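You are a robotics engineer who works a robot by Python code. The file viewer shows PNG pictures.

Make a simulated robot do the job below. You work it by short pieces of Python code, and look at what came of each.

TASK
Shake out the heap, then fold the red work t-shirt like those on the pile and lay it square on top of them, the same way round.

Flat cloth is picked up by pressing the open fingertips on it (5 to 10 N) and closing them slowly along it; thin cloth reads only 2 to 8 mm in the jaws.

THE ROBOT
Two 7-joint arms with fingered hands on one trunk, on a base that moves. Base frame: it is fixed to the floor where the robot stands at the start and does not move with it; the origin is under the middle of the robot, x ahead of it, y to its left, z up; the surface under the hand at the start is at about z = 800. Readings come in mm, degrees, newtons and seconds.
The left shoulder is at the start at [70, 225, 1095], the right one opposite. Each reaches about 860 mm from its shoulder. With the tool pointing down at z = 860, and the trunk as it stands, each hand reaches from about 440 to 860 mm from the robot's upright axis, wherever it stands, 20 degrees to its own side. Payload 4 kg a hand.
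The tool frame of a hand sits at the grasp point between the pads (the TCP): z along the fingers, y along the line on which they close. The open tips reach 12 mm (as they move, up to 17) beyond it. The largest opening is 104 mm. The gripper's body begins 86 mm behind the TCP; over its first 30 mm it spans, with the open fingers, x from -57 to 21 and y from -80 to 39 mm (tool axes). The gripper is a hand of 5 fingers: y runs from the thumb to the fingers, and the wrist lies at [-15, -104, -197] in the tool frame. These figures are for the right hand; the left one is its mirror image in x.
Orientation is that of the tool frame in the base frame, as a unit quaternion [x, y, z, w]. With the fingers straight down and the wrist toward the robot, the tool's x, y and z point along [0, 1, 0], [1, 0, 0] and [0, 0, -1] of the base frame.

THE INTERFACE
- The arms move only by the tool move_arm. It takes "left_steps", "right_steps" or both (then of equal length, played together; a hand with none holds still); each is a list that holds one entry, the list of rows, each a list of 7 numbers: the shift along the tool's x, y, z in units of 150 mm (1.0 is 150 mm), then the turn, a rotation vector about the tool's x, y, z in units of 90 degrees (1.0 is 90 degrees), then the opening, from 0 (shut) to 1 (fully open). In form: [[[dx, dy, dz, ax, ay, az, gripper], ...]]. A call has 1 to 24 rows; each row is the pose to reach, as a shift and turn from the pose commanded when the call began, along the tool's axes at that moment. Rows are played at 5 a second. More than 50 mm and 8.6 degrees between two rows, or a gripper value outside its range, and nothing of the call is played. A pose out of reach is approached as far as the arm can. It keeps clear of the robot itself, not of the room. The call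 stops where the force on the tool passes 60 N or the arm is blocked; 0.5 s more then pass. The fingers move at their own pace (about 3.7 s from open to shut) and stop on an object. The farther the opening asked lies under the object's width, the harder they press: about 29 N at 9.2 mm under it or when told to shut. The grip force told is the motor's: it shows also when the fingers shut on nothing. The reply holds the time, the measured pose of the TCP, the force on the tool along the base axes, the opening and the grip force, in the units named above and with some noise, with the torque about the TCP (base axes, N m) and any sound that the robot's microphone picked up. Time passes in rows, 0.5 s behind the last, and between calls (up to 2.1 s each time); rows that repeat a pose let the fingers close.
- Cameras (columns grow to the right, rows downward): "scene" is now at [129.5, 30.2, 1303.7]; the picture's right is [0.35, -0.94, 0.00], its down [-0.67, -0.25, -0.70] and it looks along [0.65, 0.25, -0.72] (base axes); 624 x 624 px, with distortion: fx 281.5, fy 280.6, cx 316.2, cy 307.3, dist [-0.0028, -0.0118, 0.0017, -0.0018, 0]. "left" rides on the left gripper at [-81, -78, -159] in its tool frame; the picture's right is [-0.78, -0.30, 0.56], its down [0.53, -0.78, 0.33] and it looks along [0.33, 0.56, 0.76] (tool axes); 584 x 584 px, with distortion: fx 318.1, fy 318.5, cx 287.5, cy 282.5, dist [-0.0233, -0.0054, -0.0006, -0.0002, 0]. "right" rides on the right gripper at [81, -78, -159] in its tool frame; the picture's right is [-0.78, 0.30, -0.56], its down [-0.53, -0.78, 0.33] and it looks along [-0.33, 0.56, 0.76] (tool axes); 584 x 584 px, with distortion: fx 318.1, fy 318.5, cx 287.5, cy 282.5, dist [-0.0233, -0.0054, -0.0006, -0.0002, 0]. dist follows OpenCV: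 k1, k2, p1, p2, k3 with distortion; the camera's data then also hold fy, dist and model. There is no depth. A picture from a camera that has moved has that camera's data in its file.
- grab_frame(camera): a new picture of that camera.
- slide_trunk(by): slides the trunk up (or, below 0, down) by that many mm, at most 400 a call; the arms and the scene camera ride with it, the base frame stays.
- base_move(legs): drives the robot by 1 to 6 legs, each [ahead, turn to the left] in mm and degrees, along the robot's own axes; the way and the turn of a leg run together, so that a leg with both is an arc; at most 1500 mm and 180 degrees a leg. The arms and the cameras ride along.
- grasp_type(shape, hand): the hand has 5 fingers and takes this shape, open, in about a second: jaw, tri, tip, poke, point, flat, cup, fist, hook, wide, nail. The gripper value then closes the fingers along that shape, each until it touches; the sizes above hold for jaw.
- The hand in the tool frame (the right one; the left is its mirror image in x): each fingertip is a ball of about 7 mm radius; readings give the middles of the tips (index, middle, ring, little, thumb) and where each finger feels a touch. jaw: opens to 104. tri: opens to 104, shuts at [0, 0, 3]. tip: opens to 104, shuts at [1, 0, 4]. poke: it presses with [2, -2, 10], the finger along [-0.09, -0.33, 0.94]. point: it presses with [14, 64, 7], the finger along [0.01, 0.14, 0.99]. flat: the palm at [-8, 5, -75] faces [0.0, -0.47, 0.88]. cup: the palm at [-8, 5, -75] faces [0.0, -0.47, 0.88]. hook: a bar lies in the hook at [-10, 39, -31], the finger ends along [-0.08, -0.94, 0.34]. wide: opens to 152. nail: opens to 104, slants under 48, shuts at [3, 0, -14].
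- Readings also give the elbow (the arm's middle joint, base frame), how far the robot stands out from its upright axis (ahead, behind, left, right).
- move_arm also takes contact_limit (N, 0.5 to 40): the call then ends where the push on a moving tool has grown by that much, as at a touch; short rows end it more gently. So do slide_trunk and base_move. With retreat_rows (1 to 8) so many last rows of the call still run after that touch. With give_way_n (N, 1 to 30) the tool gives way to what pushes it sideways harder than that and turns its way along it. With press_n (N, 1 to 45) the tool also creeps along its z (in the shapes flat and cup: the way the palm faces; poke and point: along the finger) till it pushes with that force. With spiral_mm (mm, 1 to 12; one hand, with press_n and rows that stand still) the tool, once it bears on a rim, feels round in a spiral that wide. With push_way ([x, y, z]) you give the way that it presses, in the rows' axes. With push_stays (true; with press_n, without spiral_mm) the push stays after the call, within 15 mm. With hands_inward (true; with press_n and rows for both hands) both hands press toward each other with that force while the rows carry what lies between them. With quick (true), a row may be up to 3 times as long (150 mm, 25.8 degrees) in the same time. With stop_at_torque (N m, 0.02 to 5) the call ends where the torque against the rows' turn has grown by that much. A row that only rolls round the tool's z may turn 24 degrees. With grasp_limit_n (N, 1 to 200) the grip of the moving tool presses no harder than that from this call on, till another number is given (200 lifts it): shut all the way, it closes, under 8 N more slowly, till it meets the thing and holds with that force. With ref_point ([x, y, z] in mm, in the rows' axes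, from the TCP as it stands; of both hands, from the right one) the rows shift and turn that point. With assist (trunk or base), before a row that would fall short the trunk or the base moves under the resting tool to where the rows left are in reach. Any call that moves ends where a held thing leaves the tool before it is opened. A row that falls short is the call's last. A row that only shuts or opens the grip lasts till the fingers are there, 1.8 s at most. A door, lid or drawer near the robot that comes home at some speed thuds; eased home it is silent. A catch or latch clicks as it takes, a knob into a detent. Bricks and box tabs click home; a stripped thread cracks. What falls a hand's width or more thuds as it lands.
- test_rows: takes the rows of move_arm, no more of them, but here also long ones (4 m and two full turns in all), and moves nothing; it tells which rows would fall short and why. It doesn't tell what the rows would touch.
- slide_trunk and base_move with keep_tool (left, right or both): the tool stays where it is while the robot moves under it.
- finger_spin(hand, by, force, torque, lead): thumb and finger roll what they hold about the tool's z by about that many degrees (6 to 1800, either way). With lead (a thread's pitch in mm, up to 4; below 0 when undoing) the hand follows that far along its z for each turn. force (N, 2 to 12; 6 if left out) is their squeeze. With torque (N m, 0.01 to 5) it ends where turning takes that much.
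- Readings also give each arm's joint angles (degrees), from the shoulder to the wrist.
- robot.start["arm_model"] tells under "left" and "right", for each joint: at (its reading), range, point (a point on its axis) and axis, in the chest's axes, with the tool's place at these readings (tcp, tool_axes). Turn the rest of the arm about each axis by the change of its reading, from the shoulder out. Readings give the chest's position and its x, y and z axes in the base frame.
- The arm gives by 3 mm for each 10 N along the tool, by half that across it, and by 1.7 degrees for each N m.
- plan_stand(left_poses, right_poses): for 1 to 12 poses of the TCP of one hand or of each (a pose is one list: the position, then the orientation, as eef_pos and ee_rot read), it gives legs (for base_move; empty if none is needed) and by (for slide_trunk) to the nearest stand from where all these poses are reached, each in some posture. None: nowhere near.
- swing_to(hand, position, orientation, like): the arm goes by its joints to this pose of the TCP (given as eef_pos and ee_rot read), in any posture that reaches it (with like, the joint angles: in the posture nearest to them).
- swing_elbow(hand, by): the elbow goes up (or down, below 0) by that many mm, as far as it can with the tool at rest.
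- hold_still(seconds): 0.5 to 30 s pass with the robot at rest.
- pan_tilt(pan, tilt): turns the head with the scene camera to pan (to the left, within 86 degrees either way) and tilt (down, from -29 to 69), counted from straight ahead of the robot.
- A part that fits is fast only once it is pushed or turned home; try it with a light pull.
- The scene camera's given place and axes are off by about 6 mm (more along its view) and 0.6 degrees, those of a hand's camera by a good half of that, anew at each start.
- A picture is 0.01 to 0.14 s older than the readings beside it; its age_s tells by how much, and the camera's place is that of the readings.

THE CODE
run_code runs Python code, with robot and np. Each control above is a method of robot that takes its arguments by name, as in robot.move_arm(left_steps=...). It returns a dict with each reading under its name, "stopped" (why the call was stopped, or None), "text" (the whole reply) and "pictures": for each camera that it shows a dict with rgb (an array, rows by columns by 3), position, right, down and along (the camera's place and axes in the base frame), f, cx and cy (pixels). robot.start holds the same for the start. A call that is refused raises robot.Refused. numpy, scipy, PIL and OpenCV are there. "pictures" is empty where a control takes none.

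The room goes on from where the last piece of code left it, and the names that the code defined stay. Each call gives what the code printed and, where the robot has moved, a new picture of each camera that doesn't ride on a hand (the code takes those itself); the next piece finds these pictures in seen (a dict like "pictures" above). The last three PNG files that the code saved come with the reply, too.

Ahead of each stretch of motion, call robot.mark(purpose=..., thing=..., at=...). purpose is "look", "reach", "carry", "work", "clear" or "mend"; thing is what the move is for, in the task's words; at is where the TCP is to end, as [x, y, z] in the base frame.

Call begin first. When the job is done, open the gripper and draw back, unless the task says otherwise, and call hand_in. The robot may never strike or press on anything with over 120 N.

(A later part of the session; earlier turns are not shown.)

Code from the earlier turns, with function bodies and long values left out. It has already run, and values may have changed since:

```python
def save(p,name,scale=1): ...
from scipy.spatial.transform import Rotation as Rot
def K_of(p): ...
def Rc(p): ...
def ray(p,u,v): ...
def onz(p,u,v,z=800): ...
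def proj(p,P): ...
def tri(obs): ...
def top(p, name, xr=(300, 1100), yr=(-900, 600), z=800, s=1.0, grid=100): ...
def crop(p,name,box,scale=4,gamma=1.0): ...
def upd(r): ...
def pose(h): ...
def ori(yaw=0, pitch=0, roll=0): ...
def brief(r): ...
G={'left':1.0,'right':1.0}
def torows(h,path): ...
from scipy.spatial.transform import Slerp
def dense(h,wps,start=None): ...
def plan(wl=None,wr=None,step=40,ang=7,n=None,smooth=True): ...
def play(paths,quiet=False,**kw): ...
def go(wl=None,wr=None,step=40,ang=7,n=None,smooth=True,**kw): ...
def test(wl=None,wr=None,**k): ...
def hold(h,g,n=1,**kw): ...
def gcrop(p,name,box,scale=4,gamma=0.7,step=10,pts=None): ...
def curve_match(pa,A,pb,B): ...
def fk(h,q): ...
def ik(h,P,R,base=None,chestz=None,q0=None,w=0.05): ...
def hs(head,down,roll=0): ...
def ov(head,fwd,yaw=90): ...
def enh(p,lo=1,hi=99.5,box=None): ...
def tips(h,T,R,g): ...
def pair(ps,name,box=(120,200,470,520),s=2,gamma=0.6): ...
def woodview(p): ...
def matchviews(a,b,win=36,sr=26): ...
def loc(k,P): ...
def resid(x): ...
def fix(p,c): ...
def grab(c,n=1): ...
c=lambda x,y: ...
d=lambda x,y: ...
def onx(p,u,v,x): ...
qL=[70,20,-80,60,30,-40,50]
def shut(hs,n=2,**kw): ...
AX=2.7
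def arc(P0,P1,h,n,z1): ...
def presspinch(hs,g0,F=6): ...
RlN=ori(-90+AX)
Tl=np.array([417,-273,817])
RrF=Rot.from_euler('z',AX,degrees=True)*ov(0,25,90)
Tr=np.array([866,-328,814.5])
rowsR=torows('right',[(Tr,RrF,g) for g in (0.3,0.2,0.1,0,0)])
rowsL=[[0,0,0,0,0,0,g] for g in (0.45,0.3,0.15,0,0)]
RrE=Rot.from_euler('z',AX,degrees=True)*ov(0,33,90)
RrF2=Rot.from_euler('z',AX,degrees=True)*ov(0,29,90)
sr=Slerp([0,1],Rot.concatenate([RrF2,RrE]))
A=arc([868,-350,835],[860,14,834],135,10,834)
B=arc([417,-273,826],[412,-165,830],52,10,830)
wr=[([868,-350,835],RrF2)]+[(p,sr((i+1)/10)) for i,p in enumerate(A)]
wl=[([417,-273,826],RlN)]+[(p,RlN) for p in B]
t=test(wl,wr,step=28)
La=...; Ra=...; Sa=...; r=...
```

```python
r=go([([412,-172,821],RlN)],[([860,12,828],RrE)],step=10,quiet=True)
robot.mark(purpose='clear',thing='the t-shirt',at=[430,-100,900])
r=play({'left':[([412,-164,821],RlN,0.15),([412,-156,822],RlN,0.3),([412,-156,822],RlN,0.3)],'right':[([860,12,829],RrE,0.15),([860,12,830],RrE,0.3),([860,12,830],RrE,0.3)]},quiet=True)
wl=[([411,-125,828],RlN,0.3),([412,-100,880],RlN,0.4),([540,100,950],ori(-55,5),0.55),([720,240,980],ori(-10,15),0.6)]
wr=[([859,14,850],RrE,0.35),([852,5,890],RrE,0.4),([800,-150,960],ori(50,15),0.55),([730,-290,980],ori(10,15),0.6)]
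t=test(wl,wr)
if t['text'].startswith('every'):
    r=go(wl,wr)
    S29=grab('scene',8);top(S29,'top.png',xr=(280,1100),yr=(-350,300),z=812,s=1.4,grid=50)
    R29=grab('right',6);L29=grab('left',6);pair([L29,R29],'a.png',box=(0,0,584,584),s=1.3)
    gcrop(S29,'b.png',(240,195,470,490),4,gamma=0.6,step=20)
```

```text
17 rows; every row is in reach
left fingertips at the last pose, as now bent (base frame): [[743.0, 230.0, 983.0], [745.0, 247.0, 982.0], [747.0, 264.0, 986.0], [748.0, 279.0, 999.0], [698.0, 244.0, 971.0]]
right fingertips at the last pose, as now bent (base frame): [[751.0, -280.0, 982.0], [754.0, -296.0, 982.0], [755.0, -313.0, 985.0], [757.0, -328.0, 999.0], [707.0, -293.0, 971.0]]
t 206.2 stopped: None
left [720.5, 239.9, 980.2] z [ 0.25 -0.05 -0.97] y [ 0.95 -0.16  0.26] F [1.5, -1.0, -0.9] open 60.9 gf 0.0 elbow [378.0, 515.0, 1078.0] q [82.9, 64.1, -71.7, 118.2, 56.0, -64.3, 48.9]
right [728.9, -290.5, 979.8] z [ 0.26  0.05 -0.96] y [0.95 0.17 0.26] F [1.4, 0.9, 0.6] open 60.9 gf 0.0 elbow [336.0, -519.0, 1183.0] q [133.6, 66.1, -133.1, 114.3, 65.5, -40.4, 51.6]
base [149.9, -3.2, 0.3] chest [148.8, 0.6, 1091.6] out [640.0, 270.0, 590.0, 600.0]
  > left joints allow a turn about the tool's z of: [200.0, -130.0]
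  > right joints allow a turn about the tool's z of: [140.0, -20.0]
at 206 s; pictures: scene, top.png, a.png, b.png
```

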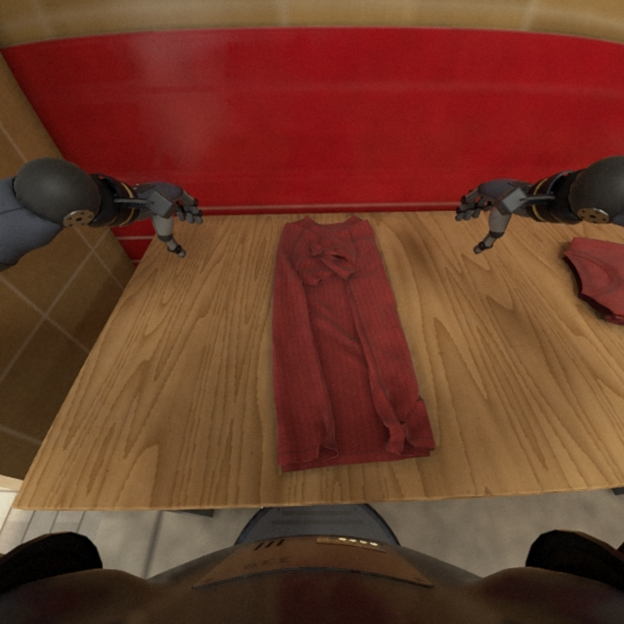

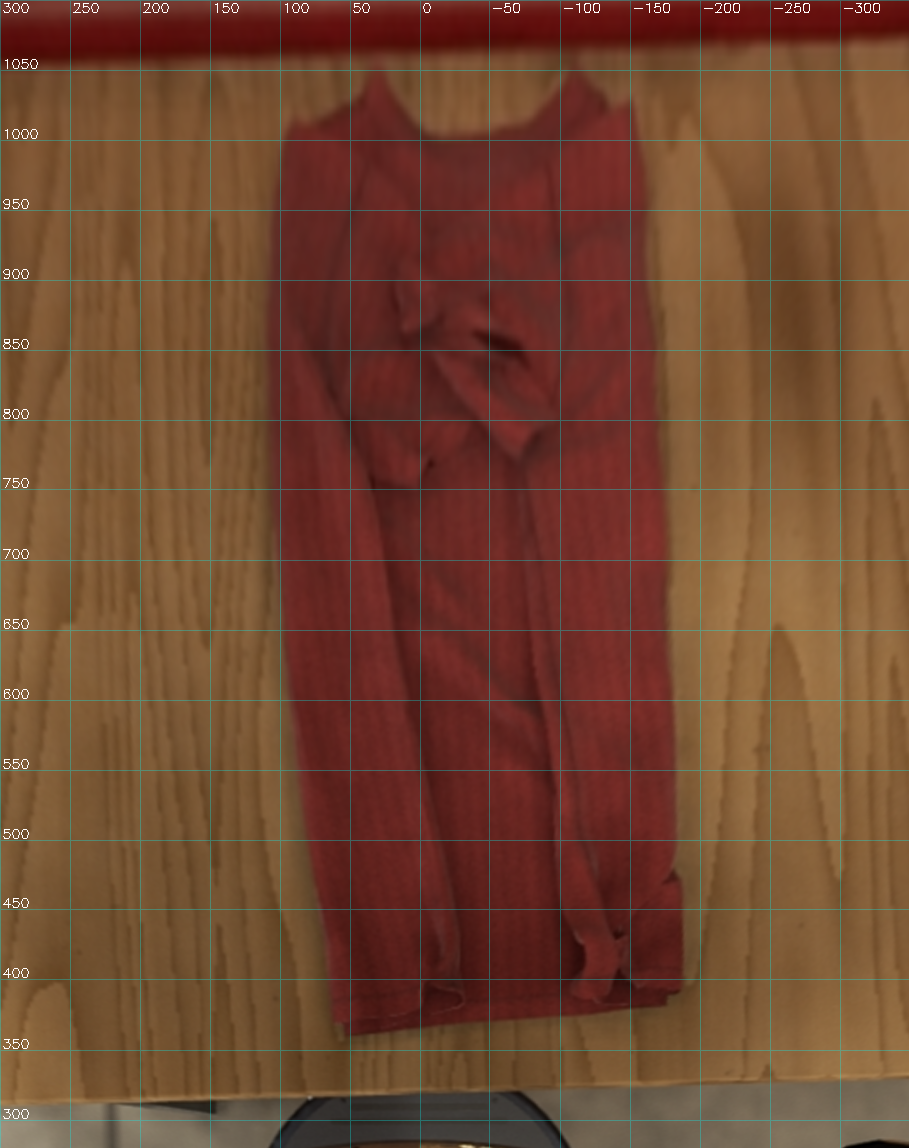

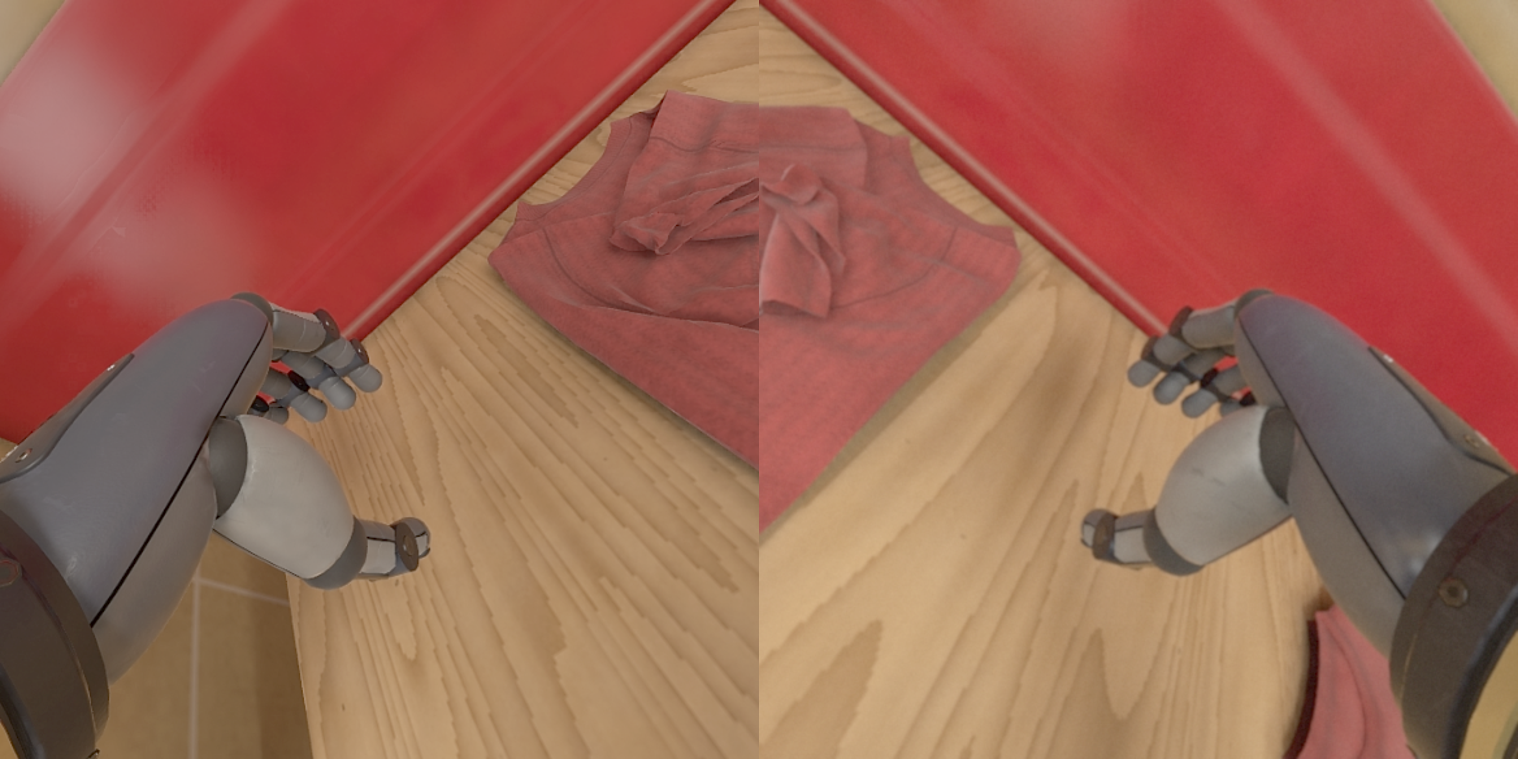

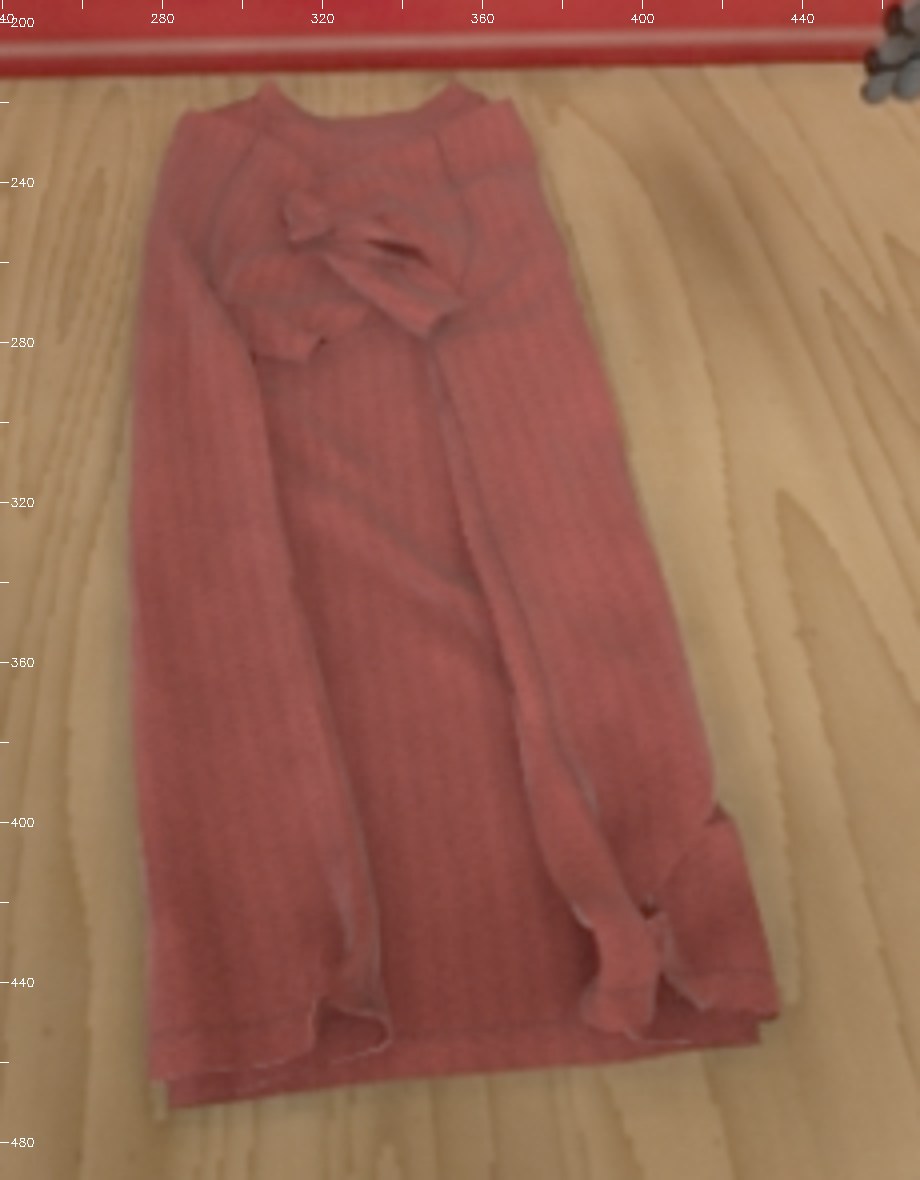

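```python
Rd=ov(0,-4,-95)
wl=[([560,60,930],ori(-60,3),0.2),([462,-60,860],Rd,0.0),([458,-64,822],Rd,0.0)]
wl2=[([458,-64,815],Rd,0.0),([373,-46,815],Rd,0.0)]
test(wl+wl2)
print(ik('left',[373,-46,815],Rd))
for cz in (1090,):
    for h,P,R in [('left',[920,78,812],ori(-10,5)),('right',[928,-132,812],ori(10,5)),('left',[920,78,812],ori(-10,0))]:
        print(ik(h,P,R,chestz=cz,q0=qL))
```

```text
21 rows; every row is in reach
left fingertips at the last pose, as now bent (base frame): [[363.0, -82.0, 809.0], [380.0, -83.0, 807.0], [397.0, -86.0, 810.0], [411.0, -89.0, 821.0], [376.0, -6.0, 809.0]]
{'q': array([ 71.,  26., -94., 138.,  62., -58.,  20.]), 'ep': np.float64(0.0), 'er': np.float64(0.0), 'elbow': array([506., 352., 993.]), 'wrist': array([ 411.,   57., 1010.])}
{'q': array([ 75.,  12., -75.,  48.,  51., -51.,  31.]), 'ep': np.float64(0.0), 'er': np.float64(0.0), 'elbow': array([ 536.,  271., 1011.]), 'wrist': array([803., 114., 999.])}
{'q': array([ 75.,  17., -73.,  48.,  54., -50.,  26.]), 'ep': np.float64(0.0), 'er': np.float64(0.0), 'elbow': array([ 533., -304., 1011.]), 'wrist': array([ 811., -168.,  999.])}
{'q': array([ 76.,   7., -71.,  39.,  54., -55.,  24.]), 'ep': np.float64(0.1), 'er': np.float64(0.0), 'elbow': array([ 540.,  246., 1017.]), 'wrist': array([ 820.,  111., 1009.])}
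at 206 s; pictures: scene
```

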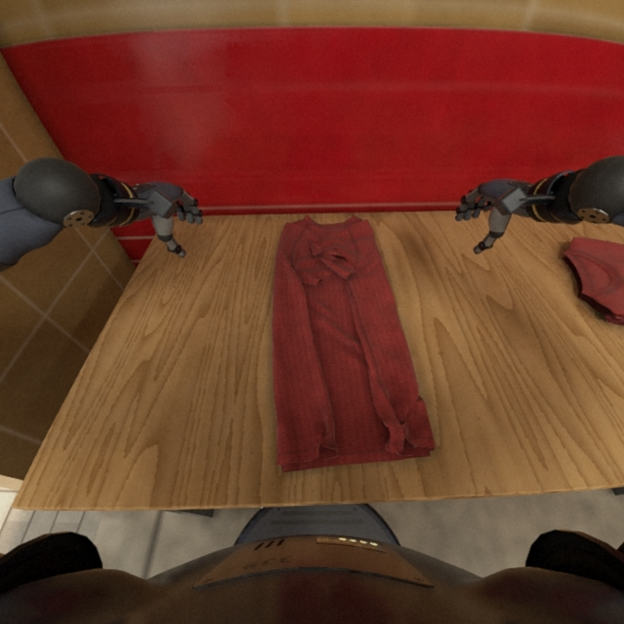

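```python
robot.mark(purpose='reach',thing='the t-shirt, near its hem',at=[455,-64,815])
wl=[([560,60,930],ori(-60,3),0.1),([459,-60,860],Rd,0.0),([455,-64,819],Rd,0.0)]
r=go(wl,step=28,quiet=True)
robot.mark(purpose='work',thing='draw the t-shirt nearer',at=[375,-46,813])
p0,_=pose('left')
path=[(p0,Rd,0.0)]*4+[(p0+np.array([-80,17,0])*f,Rd,0.0) for f in np.linspace(0,1,10)[1:]]
r=play({'left':path},press_n=6)
Sa=grab('scene',5);top(Sa,'top.png',xr=(230,1100),yr=(-350,300),z=812,s=1.3,grid=50)
La=grab('left',3);save(La,'a.png',1.4)
```

```text
t 213.2 stopped: None
left [375.0, -46.3, 812.7] z [-0.06 -0.01 -1.  ] y [-0.09 -1.    0.01] F [2.6, 0.1, 5.2] open 0.0 gf 28.8 elbow [500.0, 354.0, 975.0] q [67.9, 26.0, -91.0, 137.5, 61.2, -60.2, 17.9]
right [729.3, -289.9, 979.8] z [ 0.26  0.05 -0.97] y [0.95 0.16 0.26] F [0.7, 0.5, 0.9] open 60.9 gf 0.1 elbow [337.0, -519.0, 1183.0] q [133.7, 65.8, -133.0, 114.3, 65.3, -40.8, 52.2]
base [149.9, -3.2, 0.3] chest [148.8, 0.7, 1090.2] out [640.0, 270.0, 410.0, 600.0]
  > left joints allow a turn about the tool's z of: [190.0, -20.0]
at 214 s; pictures: scene, top.png, a.png
```

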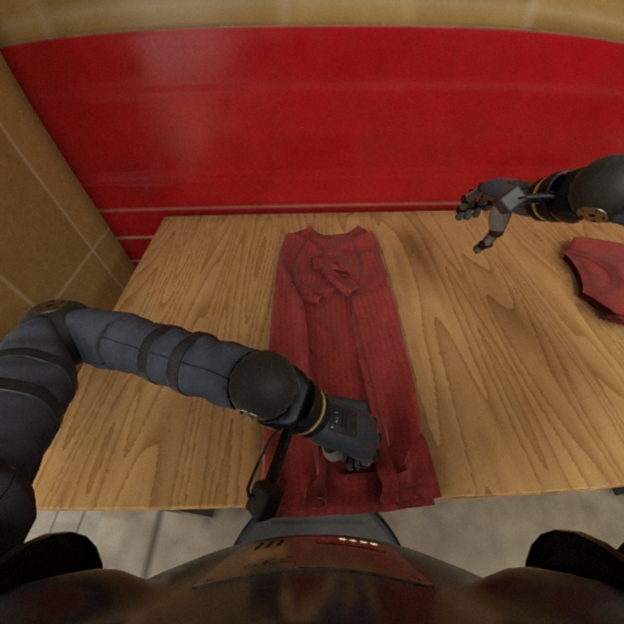

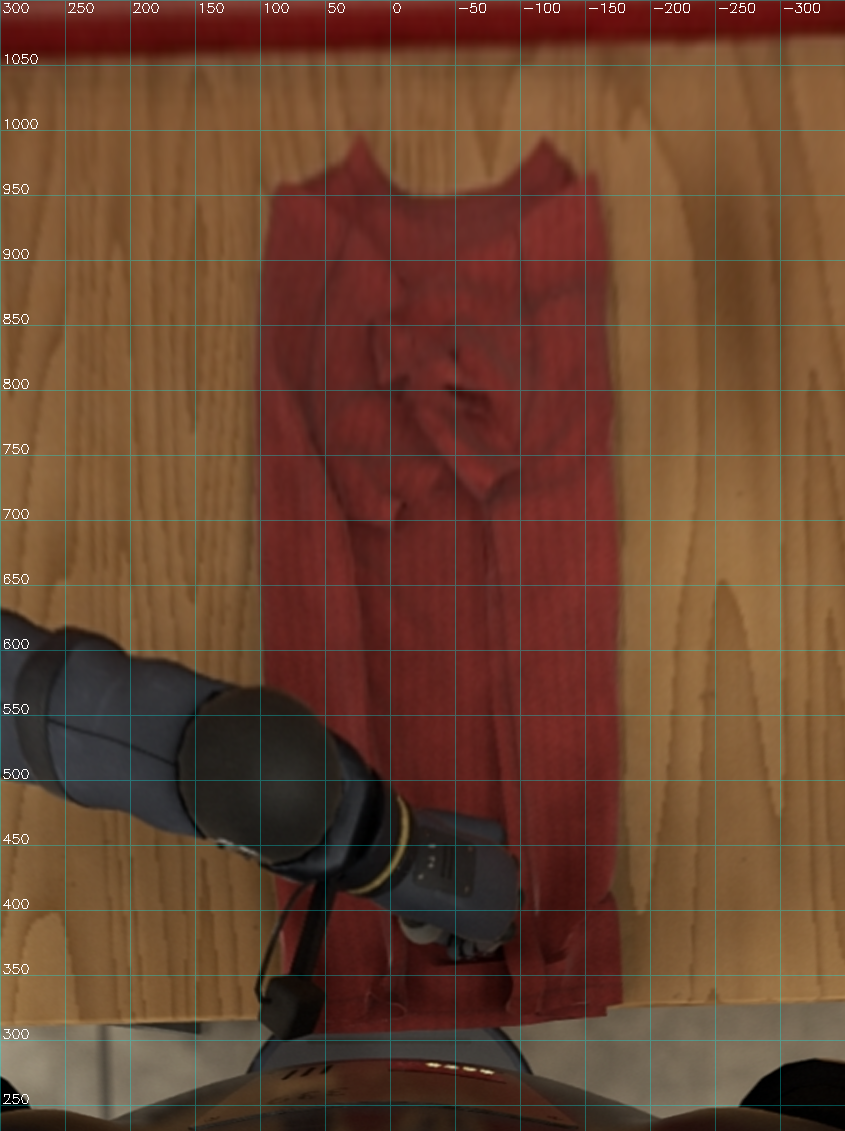

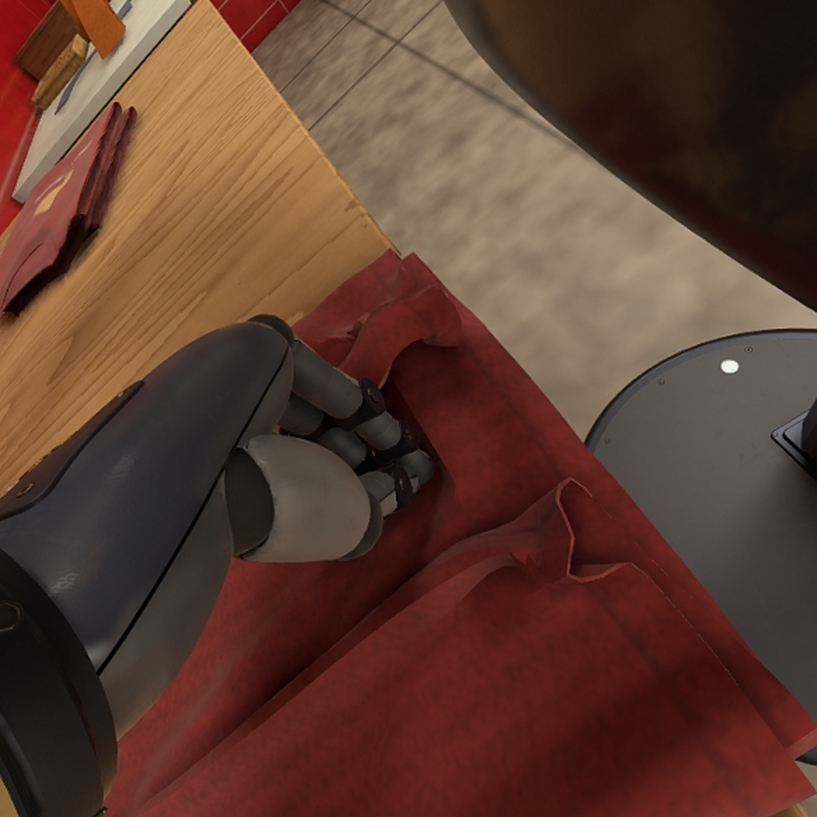

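```python
p0,Rd0=pose('left')
Rd2=ov(0,-9,-95)
sd=Slerp([0,1],Rot.concatenate([Rd0,Rd2]))
path=[(p0+np.array([-27,0,0])*f,sd(f),0.0) for f in np.linspace(0,1,5)[1:]]
t=robot.test_rows(left_steps=[torows('left',path)]);print(t['text'])
if t['text'].startswith('every'):
    r=play({'left':path},press_n=6)
    Sa=grab('scene',5);top(Sa,'top.png',xr=(230,1100),yr=(-350,300),z=812,s=1.3,grid=50)
    La=grab('left',3);save(La,'a.png',1.4)
```

```text
every row is in reach
left fingertips at the last pose, as now bent (base frame): [[340.0, -51.0, 808.0], [358.0, -47.0, 806.0], [375.0, -47.0, 806.0], [391.0, -51.0, 816.0], [348.0, -48.0, 811.0]]
t 217.8 stopped: None
left [348.3, -46.1, 813.3] z [-0.15 -0.   -0.99] y [-0.09 -1.    0.01] F [2.4, -0.4, 5.3] open 0.0 gf 28.7 elbow [498.0, 349.1, 966.0] q [66.2, 25.2, -91.1, 138.7, 63.1, -60.2, 20.4]
right [729.3, -290.0, 979.7] z [ 0.26  0.05 -0.97] y [0.95 0.16 0.26] F [0.7, 0.5, 0.9] open 60.9 gf 0.1 elbow [337.0, -519.0, 1183.0] q [133.7, 65.8, -133.0, 114.3, 65.3, -40.8, 52.2]
base [149.9, -3.2, 0.3] chest [148.8, 0.7, 1090.2] out [640.0, 270.0, 410.0, 600.0]
  > left joints allow a turn about the tool's z of: [190.0, -20.0]
at 219 s; pictures: scene, top.png, a.png
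```

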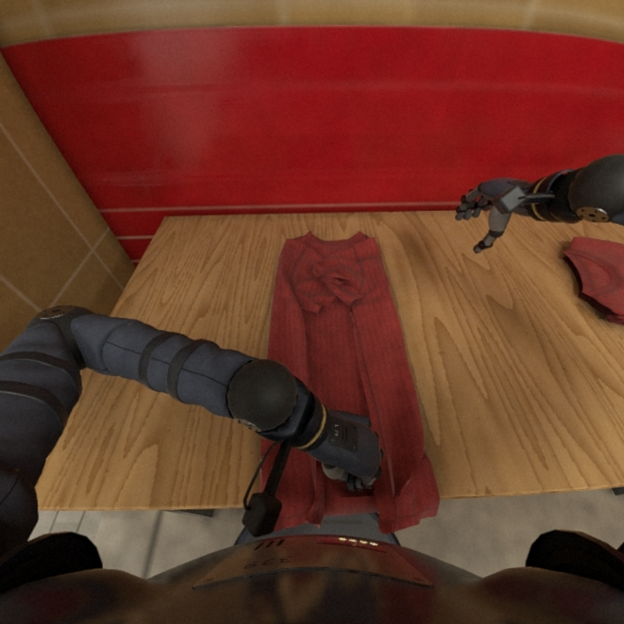

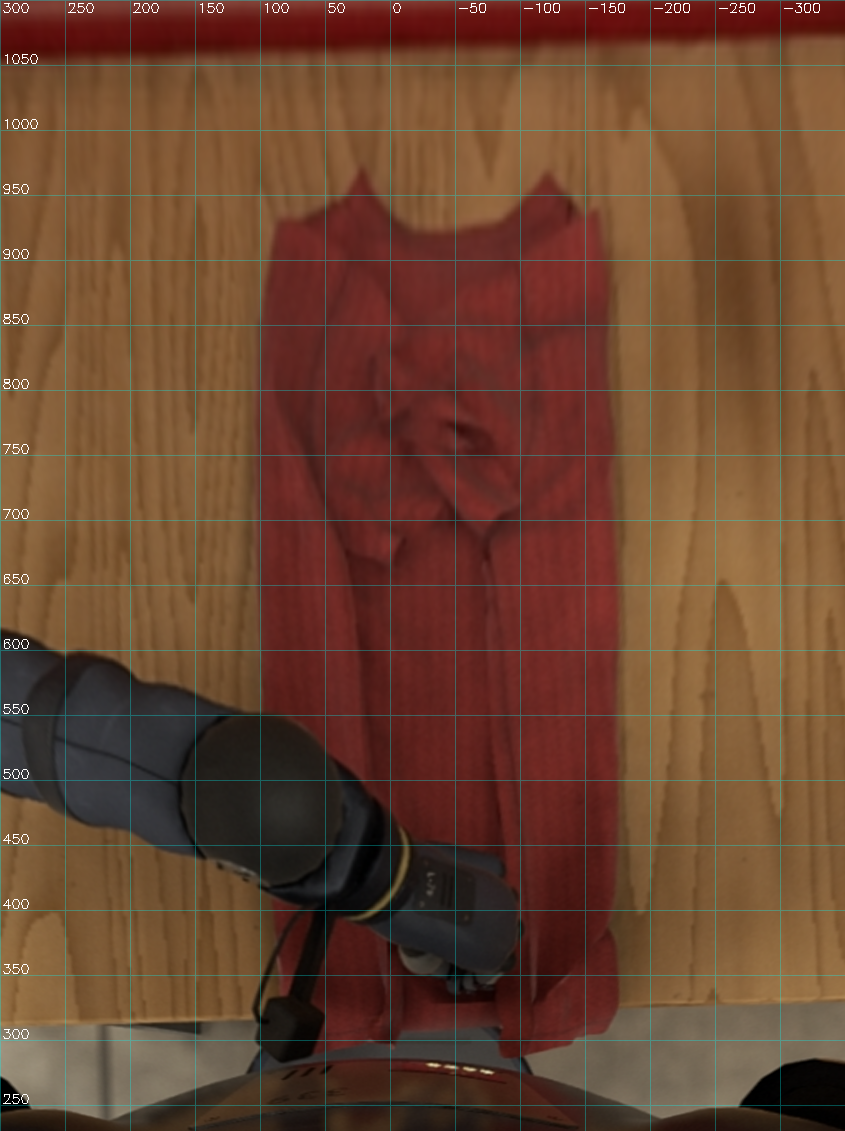

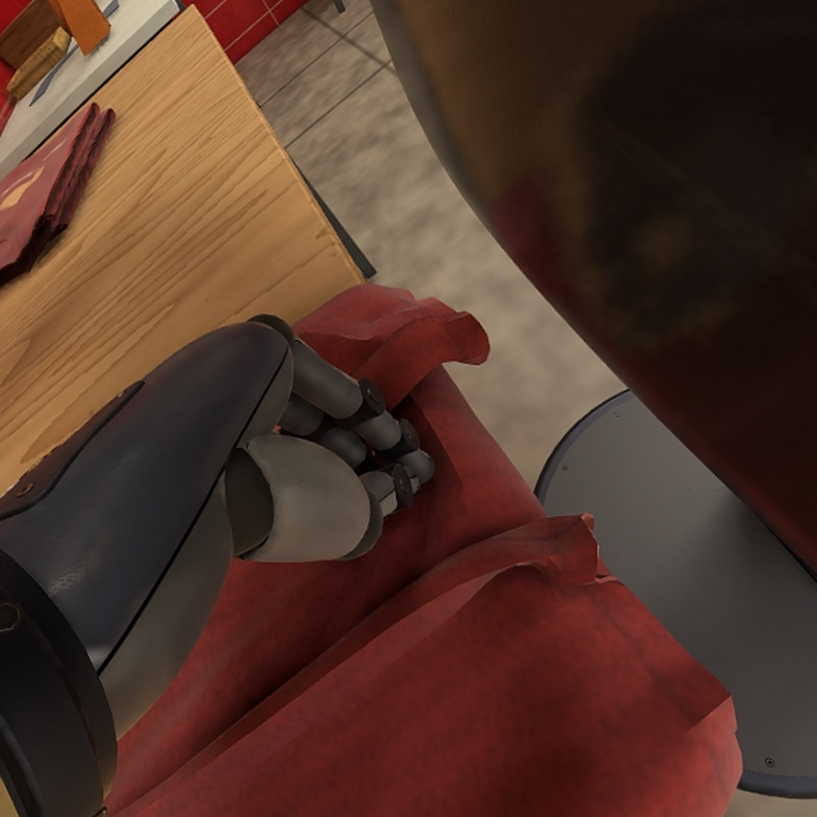

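```python
robot.mark(purpose='reach',thing="the t-shirt's shoulders",at=[922,66,812])
p0,R0_=pose('left')
RL=ori(-10,3);RR=ori(10,3)
wl=[(p0+[8,0,50],R0_,0.0),([600,40,925],ori(-55,3),0.3),([850,72,895],RL,0.42),([912,68,865],RL,0.42)]
wr=[([735,-285,978],ori(10,14),0.55),([800,-220,950],ori(10,8),0.45),([880,-155,900],RR,0.42),([920,-142,865],RR,0.42)]
t=test(wl,wr)
if t['text'].startswith('every'):
    r=go(wl,wr)
    L30=grab('left',8);R30=grab('right',8);S30=grab('scene',6)
    gcrop(L30,'a.png',(220,200,540,500),3.2,gamma=0.6,step=20)
    gcrop(R30,'b.png',(40,200,360,500),3.2,gamma=0.6,step=20)
    top(S30,'top.png',xr=(230,1100),yr=(-350,300),z=812,s=1.3,grid=50)
```

```text
17 rows; every row is in reach
left fingertips at the last pose, as now bent (base frame): [[917.0, 61.0, 854.0], [915.0, 79.0, 854.0], [915.0, 95.0, 857.0], [921.0, 110.0, 870.0], [915.0, 68.0, 858.0]]
right fingertips at the last pose, as now bent (base frame): [[955.0, -128.0, 862.0], [958.0, -145.0, 862.0], [961.0, -162.0, 866.0], [965.0, -176.0, 878.0], [880.0, -148.0, 859.0]]
t 223.8 stopped: None
left [912.7, 67.0, 856.5] z [ 0.04 -0.   -1.  ] y [ 0.98 -0.17  0.04] F [0.3, -1.2, -0.7] open 42.3 gf 0.2 elbow [542.0, 266.0, 1041.0] q [80.6, 10.2, -76.3, 47.7, 55.9, -57.7, 31.0]
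right [918.9, -141.1, 863.7] z [ 0.05  0.01 -1.  ] y [0.98 0.18 0.05] F [0.3, 0.7, 0.5] open 44.1 gf 0.0 elbow [537.0, -312.0, 1117.0] q [96.3, 18.8, -113.2, 51.8, 89.1, -40.9, 30.0]
base [149.9, -3.2, 0.3] chest [148.6, 0.9, 1090.0] out [840.0, 270.0, 340.0, 390.0]
  > left joints allow a turn about the tool's z of: [40.0, -50.0]
  > right joints allow a turn about the tool's z of: [60.0, -40.0]
at 224 s; pictures: scene, a.png, b.png, top.png
```

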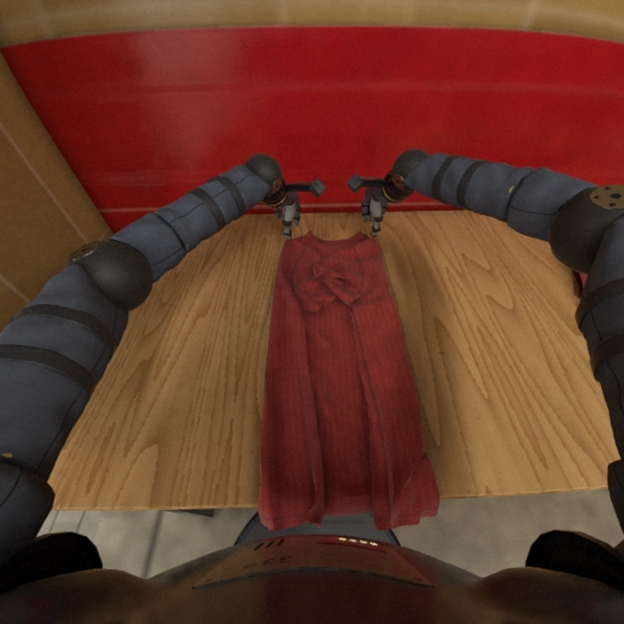

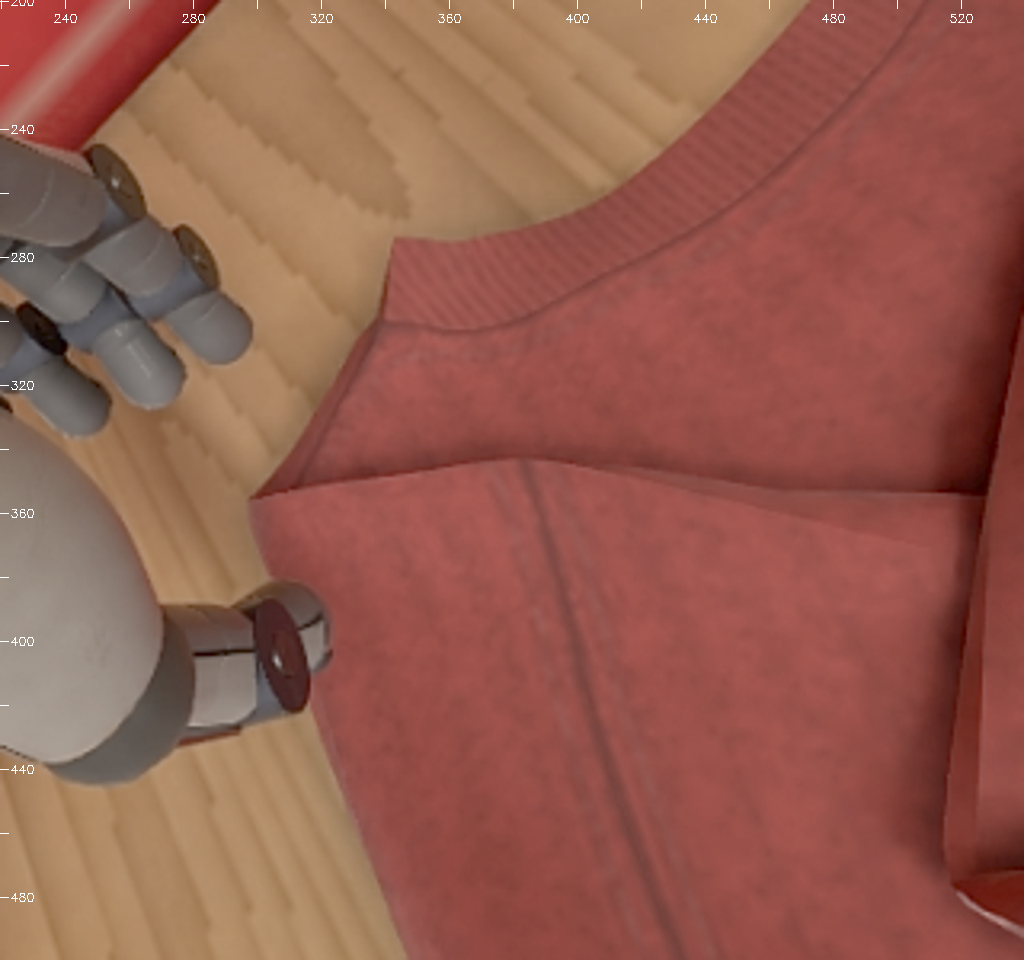

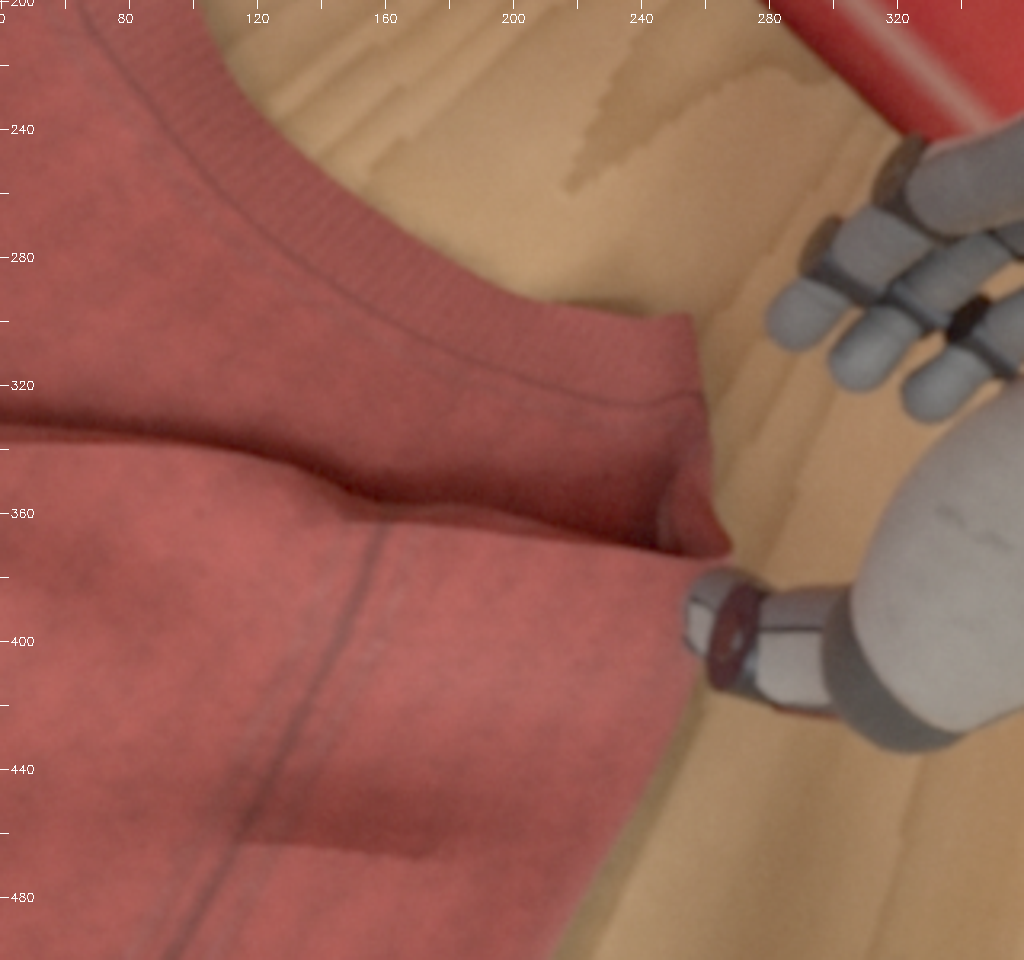

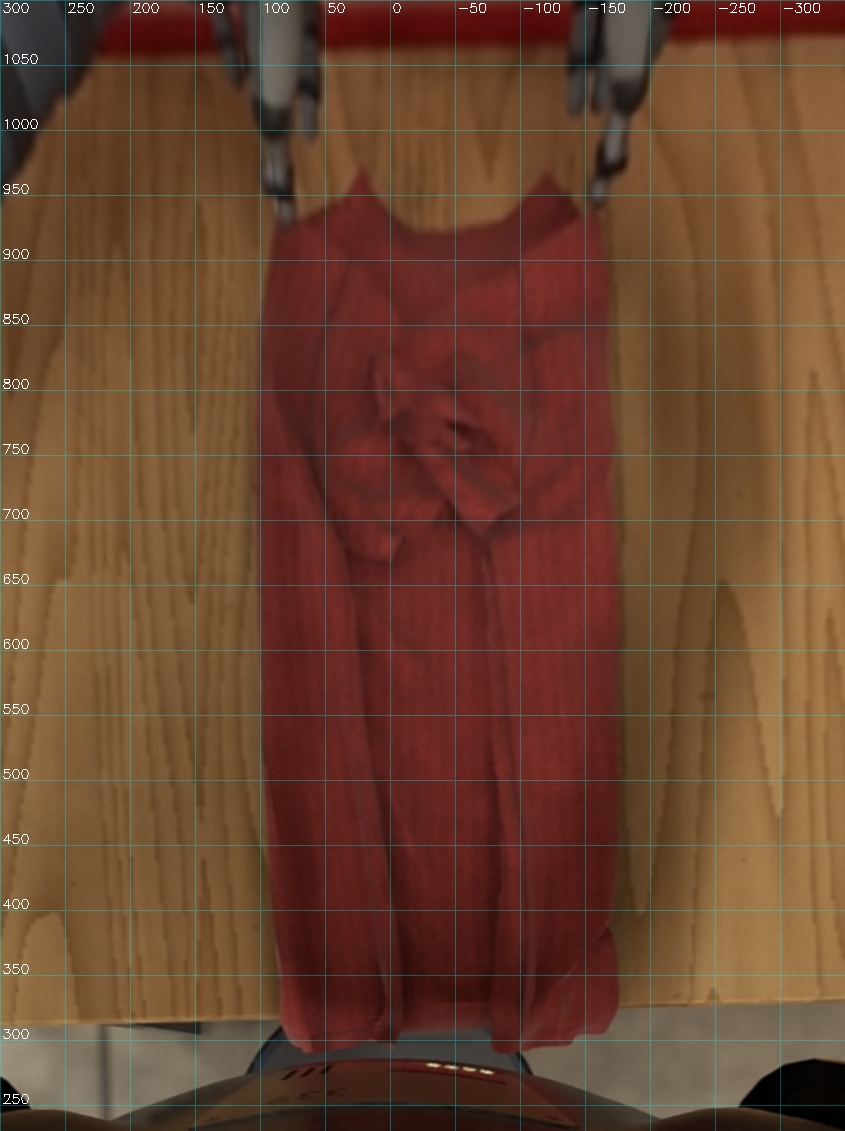

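```python
Sx=grab('scene',1)
print('L neck',tri([(L30,343,274),(S30,*proj(S30,[968,22,812])[0])]))
print('R neck',tri([(R30,255,298),(S30,*proj(S30,[966,-120,812])[0])]))
print('L corner',tri([(L30,298,355),(S30,*proj(S30,[931,86,812])[0])]))
print('R corner',tri([(R30,268,373),(S30,*proj(S30,[938,-158,812])[0])]))
for z in (805,812,820): print(z,'L',onz(L30,298,355,z).round(),onz(L30,383,343,z).round(),onz(L30,340,300,z).round(),'R',onz(R30,268,373,z).round(),onz(R30,160,362,z).round(),onz(R30,259,322,z).round(),onz(R30,247,360,z).round())
a=top(L30,None,xr=(840,990),yr=(-40,120),z=810,s=4,grid=0);b=top(R30,None,xr=(840,990),yr=(-200,-40),z=812,s=4,grid=0)
top(L30,'a.png',xr=(840,990),yr=(-40,120),z=810,s=5,grid=20);top(R30,'b.png',xr=(840,990),yr=(-200,-40),z=812,s=5,grid=20)
```

```text
L neck (array([949.69950298,  21.08757926, 824.88509581]), [array([-0.4,  0.2]), array([0.1, 0. ])])
R neck (array([ 963.78673806, -120.21766012,  813.67324495]), [array([-0.6, -0.5]), array([ 0.2, -0. ])])
L corner (array([931.68424904,  85.82957325, 811.25827486]), [array([-0.4,  0.1]), array([0.1, 0.1])])
R corner (array([ 912.34603221, -152.5543249 ,  831.38785936]), [array([-1.1, -0.5]), array([ 0.3, -0.1])])
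805 L [935.  88. 805.] [901.  31. 805.] [948.  37. 805.] R [ 926. -164.  805.] [884. -95. 805.] [ 955. -137.  805.] [ 923. -145.  805.]
812 L [931.  85. 812.] [898.  30. 812.] [943.  36. 812.] R [ 922. -161.  812.] [882. -95. 812.] [ 951. -135.  812.] [ 920. -142.  812.]
820 L [927.  82. 820.] [895.  29. 820.] [938.  34. 820.] R [ 918. -158.  820.] [880. -94. 820.] [ 945. -132.  820.] [ 916. -140.  820.]
at 224 s; pictures: a.png, b.png
```

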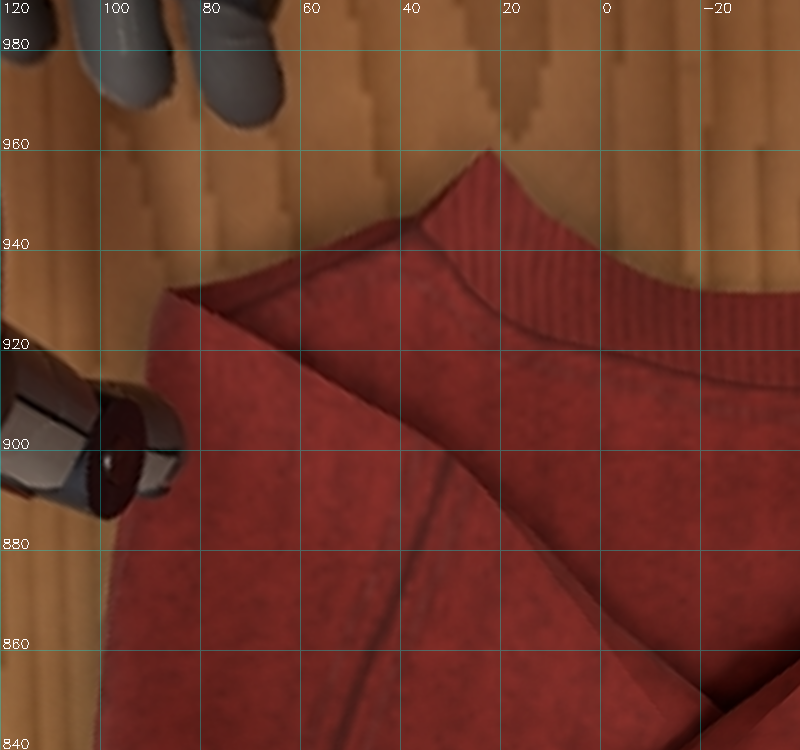

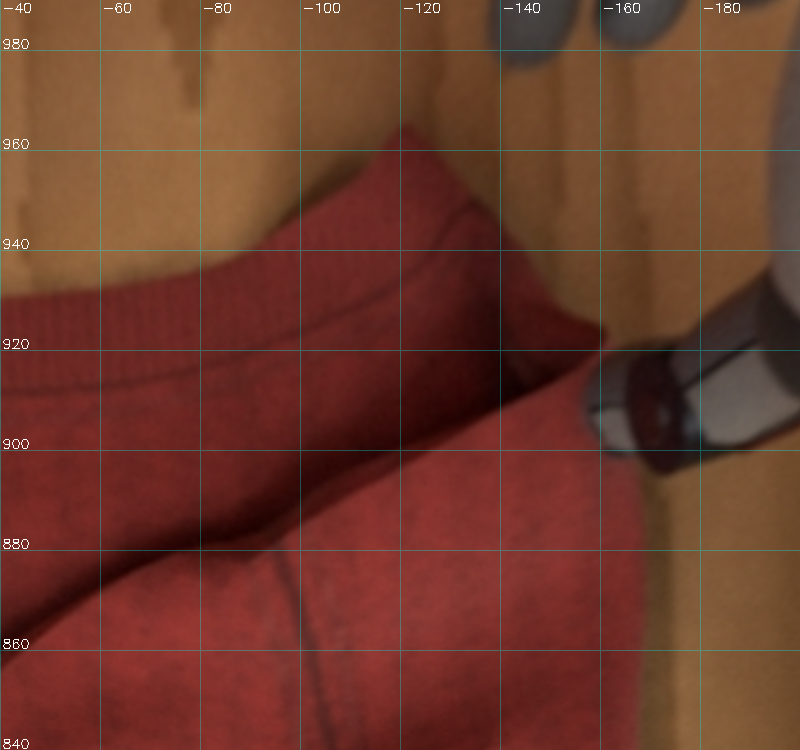

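```python
RL=ori(-8,2);RR=ori(2,2)
Tl=np.array([929,68,819]);Tr=np.array([921,-147,819]);gl,gr=0.33,0.45
wl=[(Tl+[-3,0,20],RL,gl),(Tl,RL,gl)];wr=[(Tr+[0,0,25],RR,gr),(Tr,RR,gr)]
t=test(wl,wr,step=18)
if t['text'].startswith('every'):
    r=go(wl,wr,step=18,quiet=True)
    La=grab('left',1);Ra=grab('right',1);pair([La,Ra],'a.png')
    def thumbfix(g0,n=9):
        rows=[[0,0,0,0,0,0,g0]]*4
        for i in range(1,n+1):
            g=max(0,g0-0.054*i);rows.append([0,-(g0-g)*52*0.9/150,0,0,0,0,g])
        return rows+[rows[-1][:6]+[0.0]]*2
    r=upd(robot.move_arm(left_steps=[thumbfix(gl)],right_steps=[thumbfix(gr)],press_n=7));G['left']=G['right']=0.0;brief(r)
    La=grab('left',2);Ra=grab('right',2);pair([La,Ra],'b.png')
    Sa=grab('scene',4);top(Sa,'top.png',xr=(230,1100),yr=(-350,300),z=812,s=1.3,grid=50)
```

```text
3 rows; every row is in reach
left fingertips at the last pose, as now bent (base frame): [[956.0, 58.0, 817.0], [958.0, 75.0, 817.0], [962.0, 92.0, 821.0], [964.0, 107.0, 833.0], [899.0, 74.0, 816.0]]
right fingertips at the last pose, as now bent (base frame): [[949.0, -140.0, 816.0], [950.0, -157.0, 816.0], [950.0, -174.0, 820.0], [953.0, -188.0, 833.0], [891.0, -148.0, 815.0]]
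t 228.9 stopped: None
left [913.0, 70.5, 812.5] z [ 0.04 -0.01 -1.  ] y [ 0.99 -0.14  0.04] F [0.6, -1.3, 3.7] open 0.0 gf 29.0 elbow [539.0, 260.0, 1019.0] q [76.6, 9.1, -76.8, 45.0, 52.5, -53.8, 33.2]
right [900.1, -146.8, 813.3] z [ 0.05  0.   -1.  ] y [1.   0.04 0.05] F [1.9, -1.2, 7.9] open 4.1 gf 29.1 elbow [537.0, -313.0, 1112.0] q [95.5, 18.8, -121.1, 58.2, 78.0, -38.3, 52.7]
base [149.9, -3.2, 0.3] chest [147.1, 1.2, 1091.2] out [810.0, 270.0, 330.0, 400.0]
  > left_mean force: [0.73, -1.06, 3.96]
  > right_mean force: [2.23, 0.03, 7.5]
  > left joints allow a turn about the tool's z of: [30.0, -40.0]
  > right joints allow a turn about the tool's z of: [60.0, -50.0]
at 230 s; pictures: scene, a.png, b.png, top.png
```

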